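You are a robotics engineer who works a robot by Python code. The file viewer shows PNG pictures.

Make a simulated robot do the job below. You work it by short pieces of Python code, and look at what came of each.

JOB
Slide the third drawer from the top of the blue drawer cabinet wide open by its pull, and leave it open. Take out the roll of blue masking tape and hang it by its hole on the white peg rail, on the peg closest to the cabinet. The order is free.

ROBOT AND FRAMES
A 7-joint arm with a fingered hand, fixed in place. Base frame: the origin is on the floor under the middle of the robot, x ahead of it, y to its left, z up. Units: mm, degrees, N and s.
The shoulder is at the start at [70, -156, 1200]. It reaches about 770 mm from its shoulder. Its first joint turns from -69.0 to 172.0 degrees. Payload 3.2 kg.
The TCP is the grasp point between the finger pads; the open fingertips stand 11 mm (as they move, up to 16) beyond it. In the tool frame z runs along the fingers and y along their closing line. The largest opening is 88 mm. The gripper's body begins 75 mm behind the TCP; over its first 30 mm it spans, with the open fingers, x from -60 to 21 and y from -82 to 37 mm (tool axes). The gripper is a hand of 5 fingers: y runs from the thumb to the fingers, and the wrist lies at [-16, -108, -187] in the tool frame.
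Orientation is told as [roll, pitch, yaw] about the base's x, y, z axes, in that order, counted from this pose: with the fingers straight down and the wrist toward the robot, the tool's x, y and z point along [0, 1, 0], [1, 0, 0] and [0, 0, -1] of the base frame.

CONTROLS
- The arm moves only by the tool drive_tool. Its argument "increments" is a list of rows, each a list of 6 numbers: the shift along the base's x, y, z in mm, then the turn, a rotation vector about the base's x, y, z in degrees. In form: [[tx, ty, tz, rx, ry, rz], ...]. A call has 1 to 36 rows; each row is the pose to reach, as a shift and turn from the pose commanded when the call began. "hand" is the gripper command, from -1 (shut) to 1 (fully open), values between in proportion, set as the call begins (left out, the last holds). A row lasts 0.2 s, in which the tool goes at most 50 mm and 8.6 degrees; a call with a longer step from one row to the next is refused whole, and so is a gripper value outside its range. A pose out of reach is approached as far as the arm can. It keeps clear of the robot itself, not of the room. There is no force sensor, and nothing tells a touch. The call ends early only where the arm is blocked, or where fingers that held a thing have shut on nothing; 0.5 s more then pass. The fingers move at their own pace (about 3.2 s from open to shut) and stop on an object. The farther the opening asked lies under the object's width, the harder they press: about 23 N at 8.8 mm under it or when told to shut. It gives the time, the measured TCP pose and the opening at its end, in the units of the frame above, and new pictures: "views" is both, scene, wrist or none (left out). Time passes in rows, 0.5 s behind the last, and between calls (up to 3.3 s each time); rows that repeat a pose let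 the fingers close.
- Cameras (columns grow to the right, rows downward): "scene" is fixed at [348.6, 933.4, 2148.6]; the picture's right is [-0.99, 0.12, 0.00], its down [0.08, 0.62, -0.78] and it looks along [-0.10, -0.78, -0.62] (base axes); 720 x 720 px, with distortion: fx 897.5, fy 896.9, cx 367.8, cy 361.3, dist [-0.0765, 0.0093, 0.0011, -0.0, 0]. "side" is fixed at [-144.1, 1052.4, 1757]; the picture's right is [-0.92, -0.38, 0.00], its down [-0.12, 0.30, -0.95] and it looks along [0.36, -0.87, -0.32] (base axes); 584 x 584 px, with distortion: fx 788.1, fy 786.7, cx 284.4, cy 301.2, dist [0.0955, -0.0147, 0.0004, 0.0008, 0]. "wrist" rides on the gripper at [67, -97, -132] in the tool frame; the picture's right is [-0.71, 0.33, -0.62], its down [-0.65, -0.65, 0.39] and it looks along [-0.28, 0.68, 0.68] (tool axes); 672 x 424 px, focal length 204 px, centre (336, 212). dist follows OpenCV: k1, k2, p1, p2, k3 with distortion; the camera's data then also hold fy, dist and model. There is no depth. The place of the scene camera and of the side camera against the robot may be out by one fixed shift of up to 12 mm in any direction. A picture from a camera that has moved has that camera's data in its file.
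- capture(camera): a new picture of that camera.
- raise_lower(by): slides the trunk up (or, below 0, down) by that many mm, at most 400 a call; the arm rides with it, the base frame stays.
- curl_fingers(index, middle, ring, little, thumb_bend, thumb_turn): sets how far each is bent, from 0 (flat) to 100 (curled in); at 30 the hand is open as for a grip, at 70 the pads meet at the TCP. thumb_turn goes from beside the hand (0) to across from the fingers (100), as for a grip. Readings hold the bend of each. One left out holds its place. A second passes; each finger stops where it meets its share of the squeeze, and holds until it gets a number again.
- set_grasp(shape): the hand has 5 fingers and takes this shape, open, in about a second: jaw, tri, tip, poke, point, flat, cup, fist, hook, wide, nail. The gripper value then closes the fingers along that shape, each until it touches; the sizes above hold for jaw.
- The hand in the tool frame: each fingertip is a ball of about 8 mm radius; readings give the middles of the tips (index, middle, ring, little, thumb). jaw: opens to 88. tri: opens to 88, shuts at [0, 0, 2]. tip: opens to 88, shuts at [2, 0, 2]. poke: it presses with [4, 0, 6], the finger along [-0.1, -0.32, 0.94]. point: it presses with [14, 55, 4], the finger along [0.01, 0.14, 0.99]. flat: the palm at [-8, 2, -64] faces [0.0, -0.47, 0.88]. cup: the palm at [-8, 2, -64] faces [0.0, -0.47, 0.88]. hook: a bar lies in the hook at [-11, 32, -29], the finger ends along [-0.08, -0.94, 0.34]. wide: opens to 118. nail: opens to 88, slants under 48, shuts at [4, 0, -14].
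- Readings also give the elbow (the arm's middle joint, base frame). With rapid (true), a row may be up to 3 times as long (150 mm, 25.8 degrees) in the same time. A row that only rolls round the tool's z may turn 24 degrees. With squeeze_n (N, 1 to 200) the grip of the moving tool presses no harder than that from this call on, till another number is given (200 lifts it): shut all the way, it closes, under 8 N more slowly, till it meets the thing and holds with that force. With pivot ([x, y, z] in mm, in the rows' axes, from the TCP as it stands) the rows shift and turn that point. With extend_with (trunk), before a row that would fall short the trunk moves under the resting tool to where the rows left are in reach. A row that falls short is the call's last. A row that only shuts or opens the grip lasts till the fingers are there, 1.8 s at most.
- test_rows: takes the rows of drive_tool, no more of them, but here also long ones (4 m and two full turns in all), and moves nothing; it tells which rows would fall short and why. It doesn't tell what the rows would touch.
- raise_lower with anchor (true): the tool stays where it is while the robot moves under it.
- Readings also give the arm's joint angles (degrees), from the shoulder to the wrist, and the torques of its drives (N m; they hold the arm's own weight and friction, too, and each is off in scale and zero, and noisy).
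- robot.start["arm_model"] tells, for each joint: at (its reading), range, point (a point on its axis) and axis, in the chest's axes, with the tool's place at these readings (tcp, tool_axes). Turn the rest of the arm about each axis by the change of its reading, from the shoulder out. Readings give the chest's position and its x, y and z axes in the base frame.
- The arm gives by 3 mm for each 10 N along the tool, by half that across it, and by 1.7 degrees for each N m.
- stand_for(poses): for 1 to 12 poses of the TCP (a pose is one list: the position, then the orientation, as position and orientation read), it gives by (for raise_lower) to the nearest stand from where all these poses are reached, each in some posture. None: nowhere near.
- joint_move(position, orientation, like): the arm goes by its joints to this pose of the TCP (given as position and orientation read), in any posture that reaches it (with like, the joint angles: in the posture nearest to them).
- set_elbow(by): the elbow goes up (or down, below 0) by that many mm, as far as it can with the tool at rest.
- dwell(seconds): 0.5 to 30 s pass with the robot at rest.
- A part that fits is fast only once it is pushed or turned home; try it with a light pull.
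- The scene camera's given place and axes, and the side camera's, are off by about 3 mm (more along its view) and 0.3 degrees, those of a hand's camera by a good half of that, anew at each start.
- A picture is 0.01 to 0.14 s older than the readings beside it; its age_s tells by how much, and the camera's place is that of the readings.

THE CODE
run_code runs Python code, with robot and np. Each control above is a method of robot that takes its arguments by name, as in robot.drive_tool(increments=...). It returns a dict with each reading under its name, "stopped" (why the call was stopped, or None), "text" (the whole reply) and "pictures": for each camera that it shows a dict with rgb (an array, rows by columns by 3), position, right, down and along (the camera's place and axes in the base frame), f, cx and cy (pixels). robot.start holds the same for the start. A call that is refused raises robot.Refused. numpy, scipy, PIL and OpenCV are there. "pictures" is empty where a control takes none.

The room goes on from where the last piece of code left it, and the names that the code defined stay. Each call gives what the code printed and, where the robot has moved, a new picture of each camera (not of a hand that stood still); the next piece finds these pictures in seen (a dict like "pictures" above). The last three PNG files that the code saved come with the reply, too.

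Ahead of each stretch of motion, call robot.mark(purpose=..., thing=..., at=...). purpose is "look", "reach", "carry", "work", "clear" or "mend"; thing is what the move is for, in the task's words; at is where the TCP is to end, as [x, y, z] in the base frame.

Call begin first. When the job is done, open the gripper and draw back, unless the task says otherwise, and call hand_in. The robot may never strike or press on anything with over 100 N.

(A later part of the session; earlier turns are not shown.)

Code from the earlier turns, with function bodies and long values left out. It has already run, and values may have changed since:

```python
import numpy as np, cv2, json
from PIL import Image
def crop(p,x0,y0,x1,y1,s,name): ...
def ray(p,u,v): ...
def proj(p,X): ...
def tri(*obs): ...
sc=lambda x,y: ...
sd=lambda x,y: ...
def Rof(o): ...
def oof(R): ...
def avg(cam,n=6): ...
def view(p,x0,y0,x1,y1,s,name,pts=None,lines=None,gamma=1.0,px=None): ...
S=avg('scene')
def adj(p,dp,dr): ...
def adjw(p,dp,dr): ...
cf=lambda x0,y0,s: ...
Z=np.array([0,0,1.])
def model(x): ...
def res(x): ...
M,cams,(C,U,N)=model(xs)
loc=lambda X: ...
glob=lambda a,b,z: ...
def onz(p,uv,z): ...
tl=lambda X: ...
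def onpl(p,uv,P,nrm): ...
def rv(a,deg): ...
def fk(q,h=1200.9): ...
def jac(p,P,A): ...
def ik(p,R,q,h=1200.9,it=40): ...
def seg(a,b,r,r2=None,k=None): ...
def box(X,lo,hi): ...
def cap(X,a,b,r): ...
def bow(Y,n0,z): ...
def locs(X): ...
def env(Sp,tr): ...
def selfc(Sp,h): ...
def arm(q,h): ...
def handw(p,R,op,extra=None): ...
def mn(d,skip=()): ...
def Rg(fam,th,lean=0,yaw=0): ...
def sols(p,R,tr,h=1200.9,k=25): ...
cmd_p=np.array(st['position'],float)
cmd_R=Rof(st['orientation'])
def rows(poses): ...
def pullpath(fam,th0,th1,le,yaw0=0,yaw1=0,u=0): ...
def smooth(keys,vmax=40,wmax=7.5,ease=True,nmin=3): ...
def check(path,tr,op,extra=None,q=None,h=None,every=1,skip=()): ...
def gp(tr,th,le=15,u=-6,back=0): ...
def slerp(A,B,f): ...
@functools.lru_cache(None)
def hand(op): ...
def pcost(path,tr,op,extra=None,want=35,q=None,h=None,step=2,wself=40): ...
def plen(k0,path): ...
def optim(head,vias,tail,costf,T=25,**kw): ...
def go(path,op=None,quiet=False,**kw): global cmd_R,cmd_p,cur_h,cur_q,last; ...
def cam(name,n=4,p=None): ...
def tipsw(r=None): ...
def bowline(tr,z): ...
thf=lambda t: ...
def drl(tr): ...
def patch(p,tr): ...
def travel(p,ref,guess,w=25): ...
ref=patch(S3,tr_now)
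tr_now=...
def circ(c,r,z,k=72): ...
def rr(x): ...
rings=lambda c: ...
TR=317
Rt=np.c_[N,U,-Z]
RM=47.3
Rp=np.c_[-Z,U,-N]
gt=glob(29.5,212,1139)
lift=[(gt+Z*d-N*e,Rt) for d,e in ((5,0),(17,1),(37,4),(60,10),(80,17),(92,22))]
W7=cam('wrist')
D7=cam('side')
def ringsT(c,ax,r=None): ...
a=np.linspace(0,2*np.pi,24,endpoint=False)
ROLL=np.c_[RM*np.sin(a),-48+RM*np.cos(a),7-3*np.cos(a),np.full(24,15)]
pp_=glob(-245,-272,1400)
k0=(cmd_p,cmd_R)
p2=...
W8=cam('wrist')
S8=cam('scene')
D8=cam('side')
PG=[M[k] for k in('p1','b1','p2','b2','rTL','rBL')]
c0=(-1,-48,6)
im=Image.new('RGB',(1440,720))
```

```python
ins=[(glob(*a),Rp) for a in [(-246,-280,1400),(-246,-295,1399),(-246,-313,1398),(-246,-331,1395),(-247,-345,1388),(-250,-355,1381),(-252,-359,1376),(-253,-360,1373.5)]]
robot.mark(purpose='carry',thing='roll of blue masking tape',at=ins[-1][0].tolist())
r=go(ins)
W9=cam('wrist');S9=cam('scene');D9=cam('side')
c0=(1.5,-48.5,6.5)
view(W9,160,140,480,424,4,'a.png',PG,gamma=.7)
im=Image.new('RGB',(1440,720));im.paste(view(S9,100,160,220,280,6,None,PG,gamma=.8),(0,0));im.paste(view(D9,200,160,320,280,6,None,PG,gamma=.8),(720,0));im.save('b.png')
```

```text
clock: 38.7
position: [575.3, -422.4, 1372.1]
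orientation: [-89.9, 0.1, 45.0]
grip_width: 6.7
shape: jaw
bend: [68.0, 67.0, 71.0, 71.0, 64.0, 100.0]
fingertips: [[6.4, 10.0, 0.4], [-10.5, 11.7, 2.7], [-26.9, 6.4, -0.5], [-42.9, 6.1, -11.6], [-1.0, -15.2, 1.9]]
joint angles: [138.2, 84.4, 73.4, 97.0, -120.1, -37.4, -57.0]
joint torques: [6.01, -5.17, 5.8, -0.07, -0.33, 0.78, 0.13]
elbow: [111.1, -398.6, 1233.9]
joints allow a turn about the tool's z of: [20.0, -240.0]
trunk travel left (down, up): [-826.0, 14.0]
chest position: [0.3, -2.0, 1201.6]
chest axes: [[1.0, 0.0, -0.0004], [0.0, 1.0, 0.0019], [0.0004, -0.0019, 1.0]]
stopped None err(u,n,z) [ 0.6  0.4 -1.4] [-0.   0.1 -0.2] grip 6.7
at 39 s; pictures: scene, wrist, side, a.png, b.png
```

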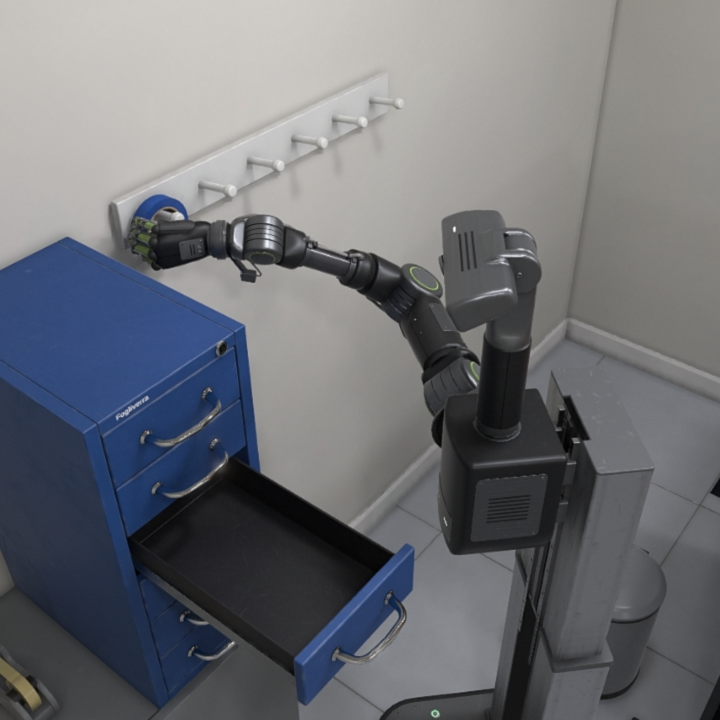

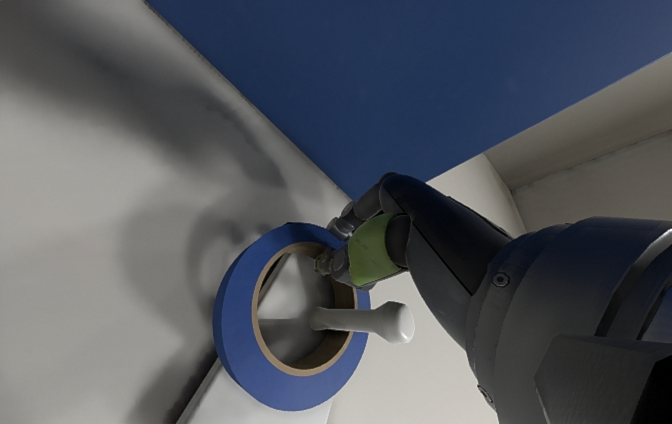

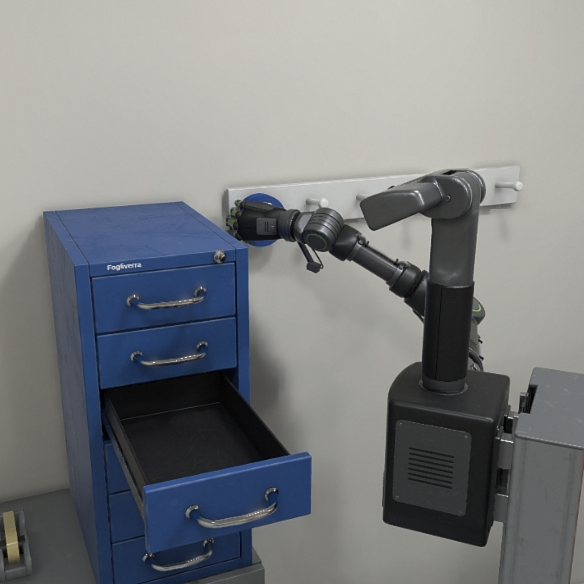

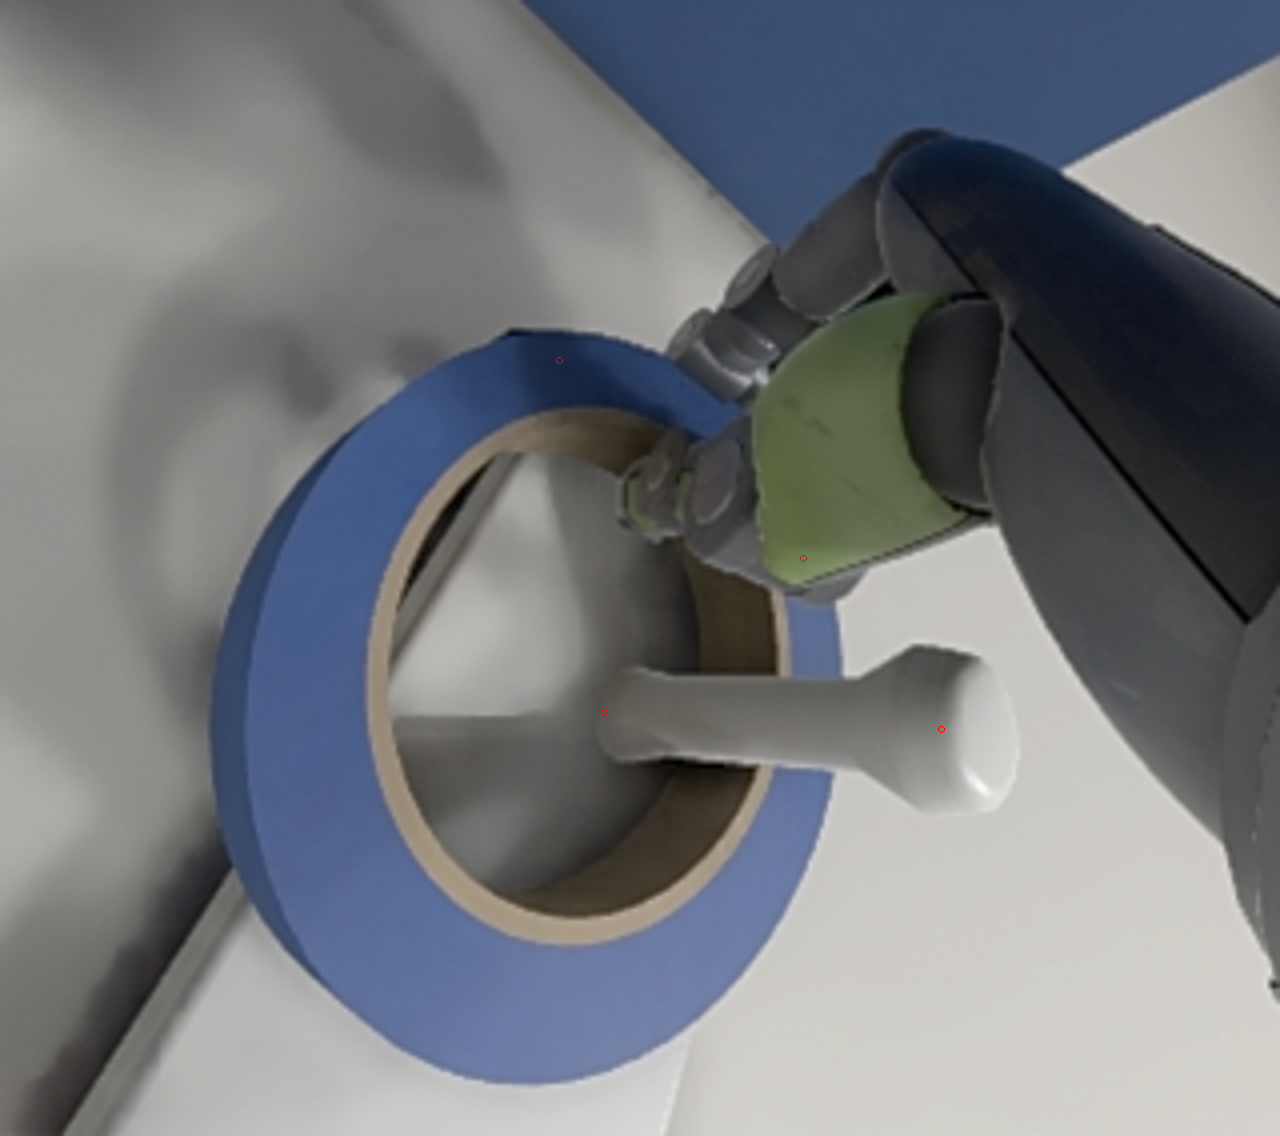

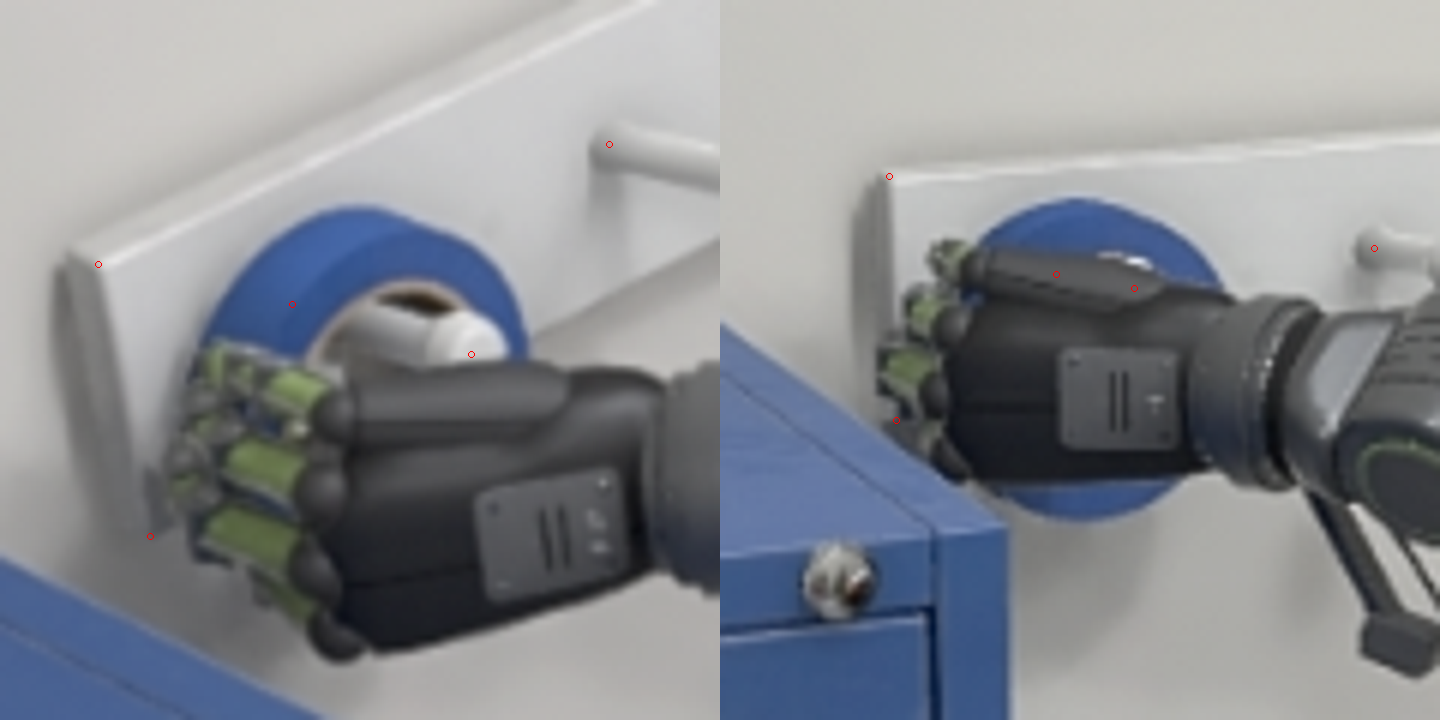

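```python
robot.mark(purpose='clear',thing='roll of blue masking tape',at=glob(-262,-215,1366).tolist())
r=go([(cmd_p,cmd_R)],46)
W10=cam('wrist');S10=cam('scene');D10=cam('side')
view(W10,160,140,480,424,3,'a.png',PG,gamma=.7)
check([(glob(*a),Rp) for a in [(-253,-353,1373),(-253,-338,1372),(-253,-316,1370),(-254,-290,1369),(-258,-250,1367),(-262,-215,1366)]],TR,[50,56,62,68,80,88]);
```

```text
clock: 40.4
position: [576.4, -421.0, 1371.4]
orientation: [-89.9, 0.0, 44.9]
grip_width: 46.4
shape: jaw
bend: [49.0, 49.0, 49.0, 50.0, 49.0, 100.0]
fingertips: [[8.9, 31.2, 2.3], [-10.4, 31.0, 4.1], [-27.3, 30.2, 0.4], [-44.0, 31.0, -13.5], [-0.9, -32.6, 2.2]]
joint angles: [138.2, 84.4, 73.4, 97.2, -120.4, -37.4, -56.8]
joint torques: [5.64, -5.46, 5.86, -0.42, -0.33, 0.86, 0.13]
elbow: [111.1, -398.6, 1233.9]
joints allow a turn about the tool's z of: [20.0, -240.0]
trunk travel left (down, up): [-826.0, 14.0]
chest position: [0.4, -2.0, 1201.6]
chest axes: [[1.0, 0.0, -0.0004], [0.0, 1.0, 0.0019], [0.0004, -0.0019, 1.0]]
stopped None err(u,n,z) [ 2.4  0.6 -2.1] [ 0.1  0.1 -0.3] grip 46.4
0 [-253. -353. 1373.] [ 138.   86.   74.   99. -121.  -38.  -57.] 0 hand ('pegs', 12) arm ('pegs', 106) self 135
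1 [-253. -338. 1372.] [ 139.   87.   74.  103. -122.  -40.  -55.] 0 hand ('pegs', 14) arm ('pegs', 120) self 135
2 [-253. -316. 1370.] [ 140.   90.   75.  109. -124.  -43.  -52.] 0 hand ('pegs', 18) arm ('pegs', 142) self 136
3 [-254. -290. 1369.] [ 141.   93.   76.  115. -126.  -47.  -50.] 0 hand ('pegs', 27) arm ('pegs', 167) self 134
4 [-258. -250. 1367.] [ 143.   96.   78.  124. -127.  -53.  -47.] 0 hand ('pegs', 59) arm ('cab', 178) self 132
5 [-262. -215. 1366.] [ 144.   99.   80.  131. -126.  -59.  -45.] 0 hand ('cab', 62) arm ('cab', 182) self 130
at 40 s; pictures: scene, wrist, side, a.png
```

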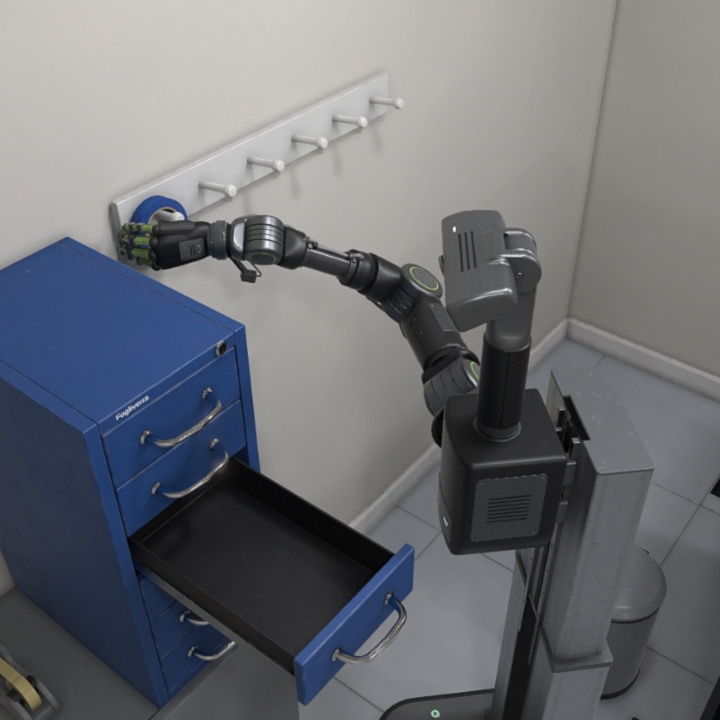

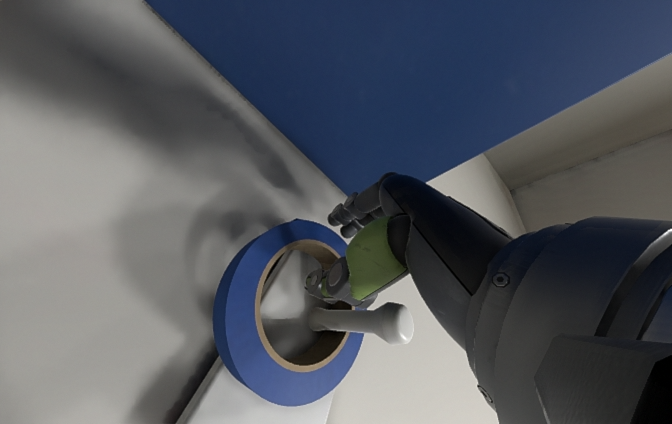

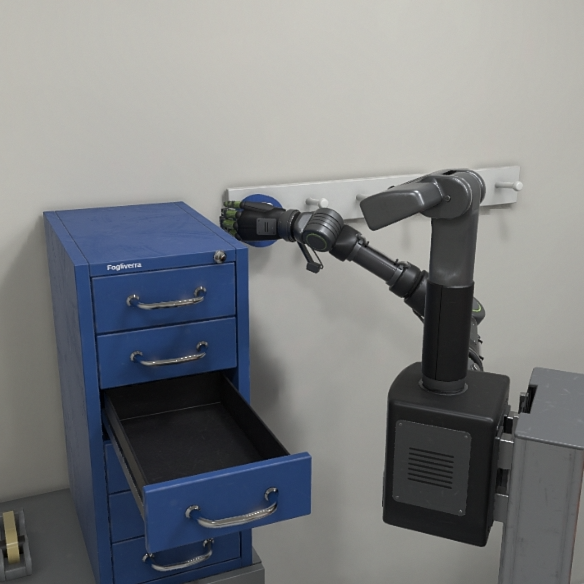

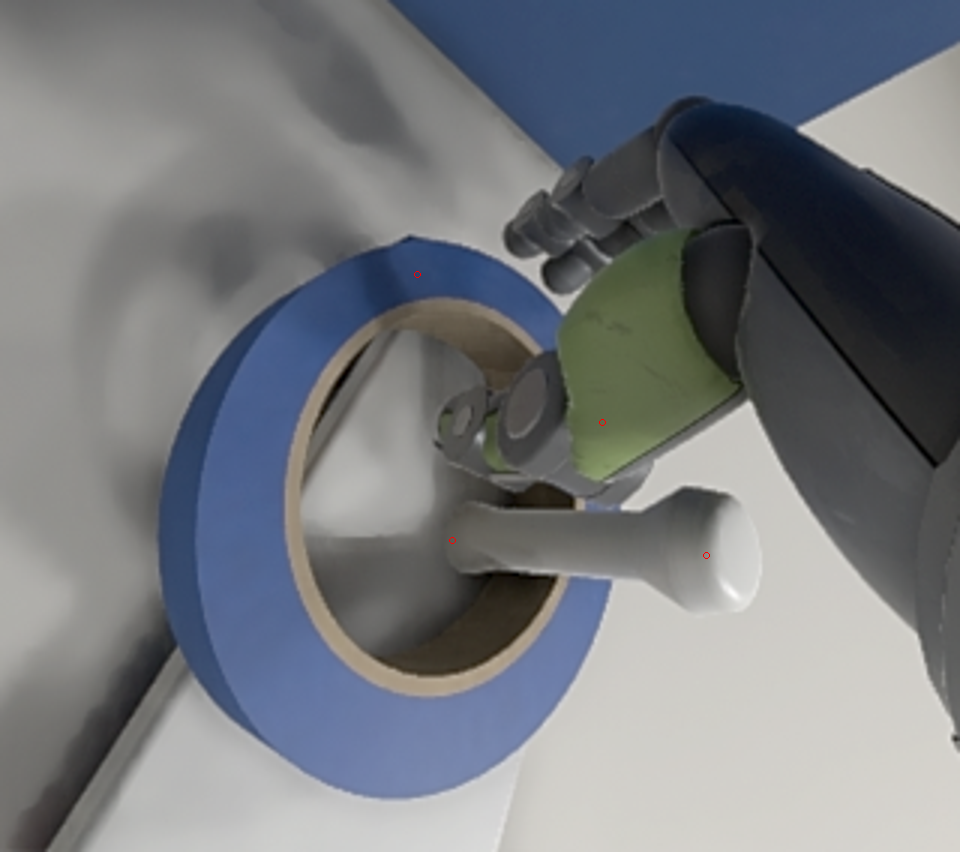

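```python
back=[(glob(*a),Rp) for a in [(-253,-353,1373),(-253,-338,1372),(-253,-316,1370),(-255,-288,1369),(-260,-256,1367),(-265,-228,1366),(-268,-210,1366),(-269,-203,1366)]]
robot.mark(purpose='clear',thing='roll of blue masking tape',at=back[-1][0].tolist())
r=go(back,88)
W11=cam('wrist');S11=cam('scene');D11=cam('side')
print('drawer',travel(S11,ref,tr_now))
view(W11,120,160,440,424,3,'a.png',gamma=.8)
im=Image.new('RGB',(1440,720));im.paste(view(S11,100,160,220,280,6,None,gamma=.8),(0,0));im.paste(view(D11,200,160,320,280,6,None,gamma=.8),(720,0));im.save('b.png')
Image.fromarray(np.clip(np.abs(S11['rgb'].astype(int)-S['rgb'])*4,0,255).astype(np.uint8)).save('c.png')
```

```text
clock: 42.6
position: [452.6, -319.2, 1365.6]
orientation: [-89.9, 0.0, 44.9]
grip_width: 84.1
shape: jaw
bend: [33.0, 30.0, 33.0, 33.0, 31.0, 98.0]
fingertips: [[8.0, 45.5, -0.5], [-10.8, 52.4, 3.8], [-28.1, 48.1, 0.4], [-45.1, 43.9, -19.6], [-0.1, -51.9, 1.6]]
joint angles: [146.0, 100.1, 80.7, 133.4, -125.2, -61.7, -44.8]
joint torques: [3.16, -5.12, 4.2, -2.05, -0.68, 0.72, 0.13]
elbow: [63.9, -407.2, 1183.4]
joints allow a turn about the tool's z of: [30.0, -190.0]
trunk travel left (down, up): [-826.0, 14.0]
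chest position: [-0.0, -1.7, 1201.6]
chest axes: [[1.0, 0.0, -0.0001], [0.0, 1.0, 0.0017], [0.0001, -0.0017, 1.0]]
stopped None err(u,n,z) [ 3.3  3.1 -0.4] [ 0.1  0.1 -0.3] grip 84.1
drawer (np.float64(316.5), np.float64(0.83))
at 43 s; pictures: scene, wrist, side, a.png, b.png, c.png
```

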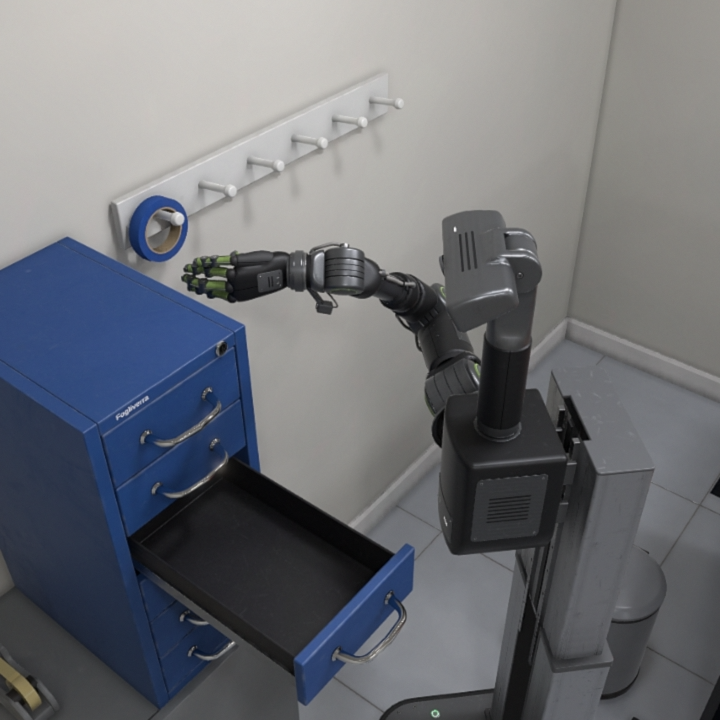

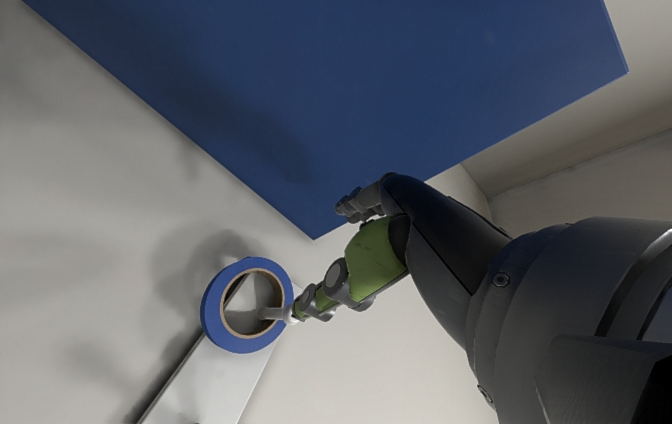

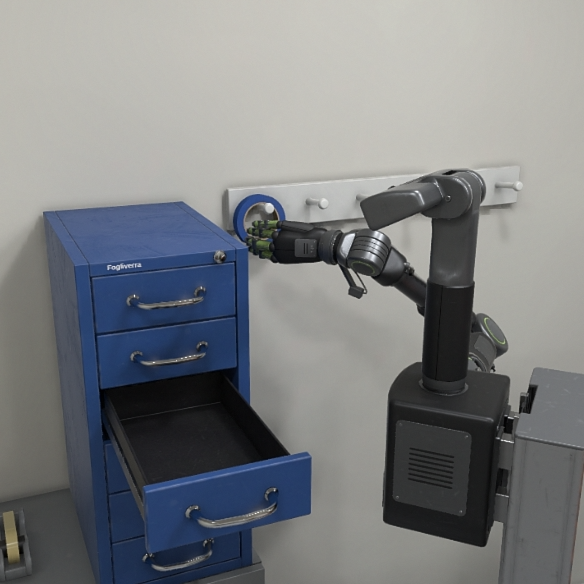

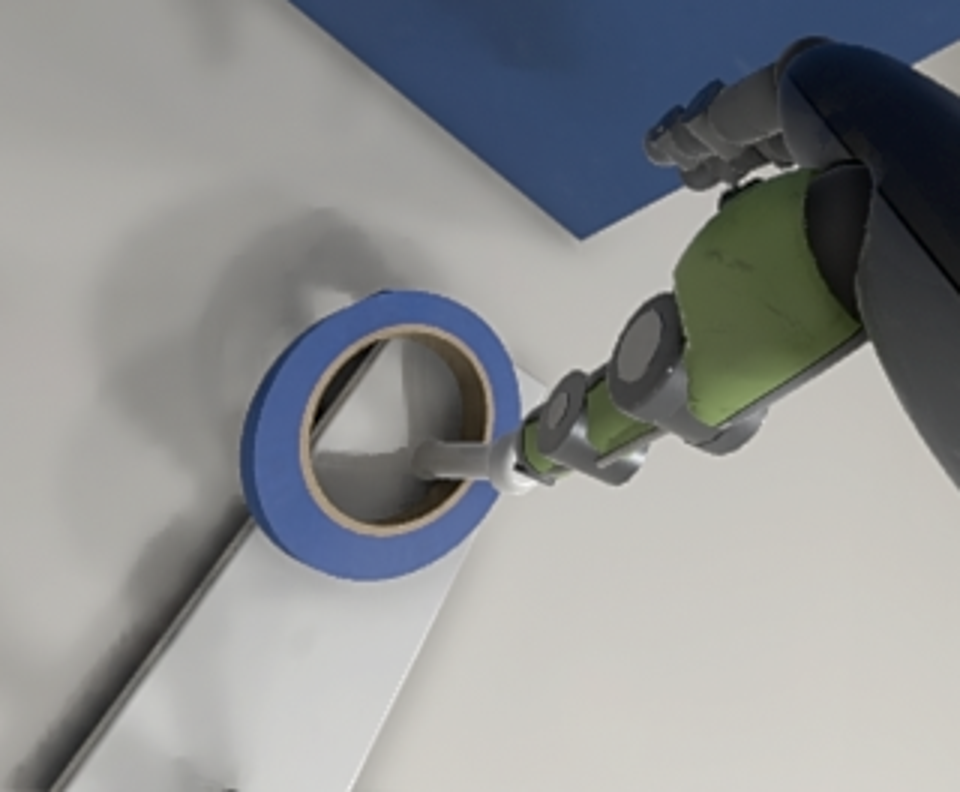

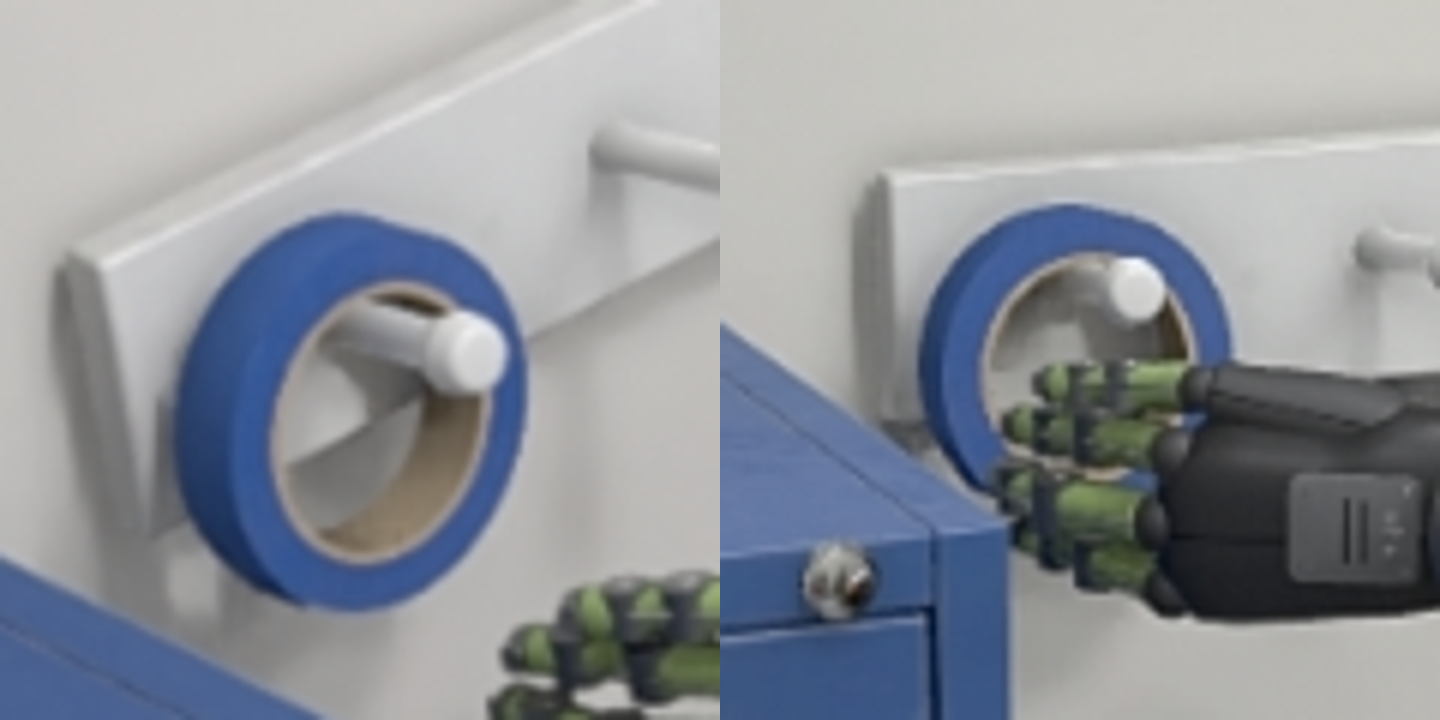

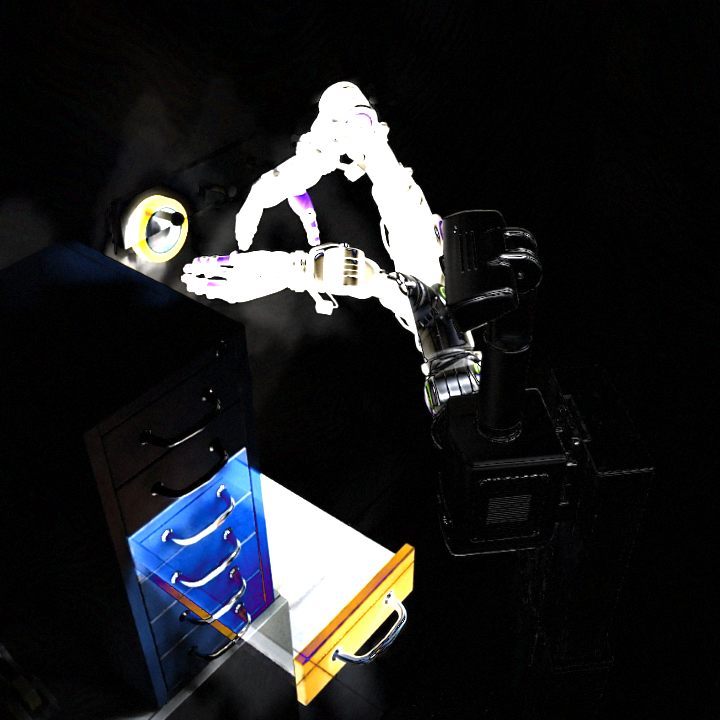

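Request:
hand_in()

```text
Handed in.
```

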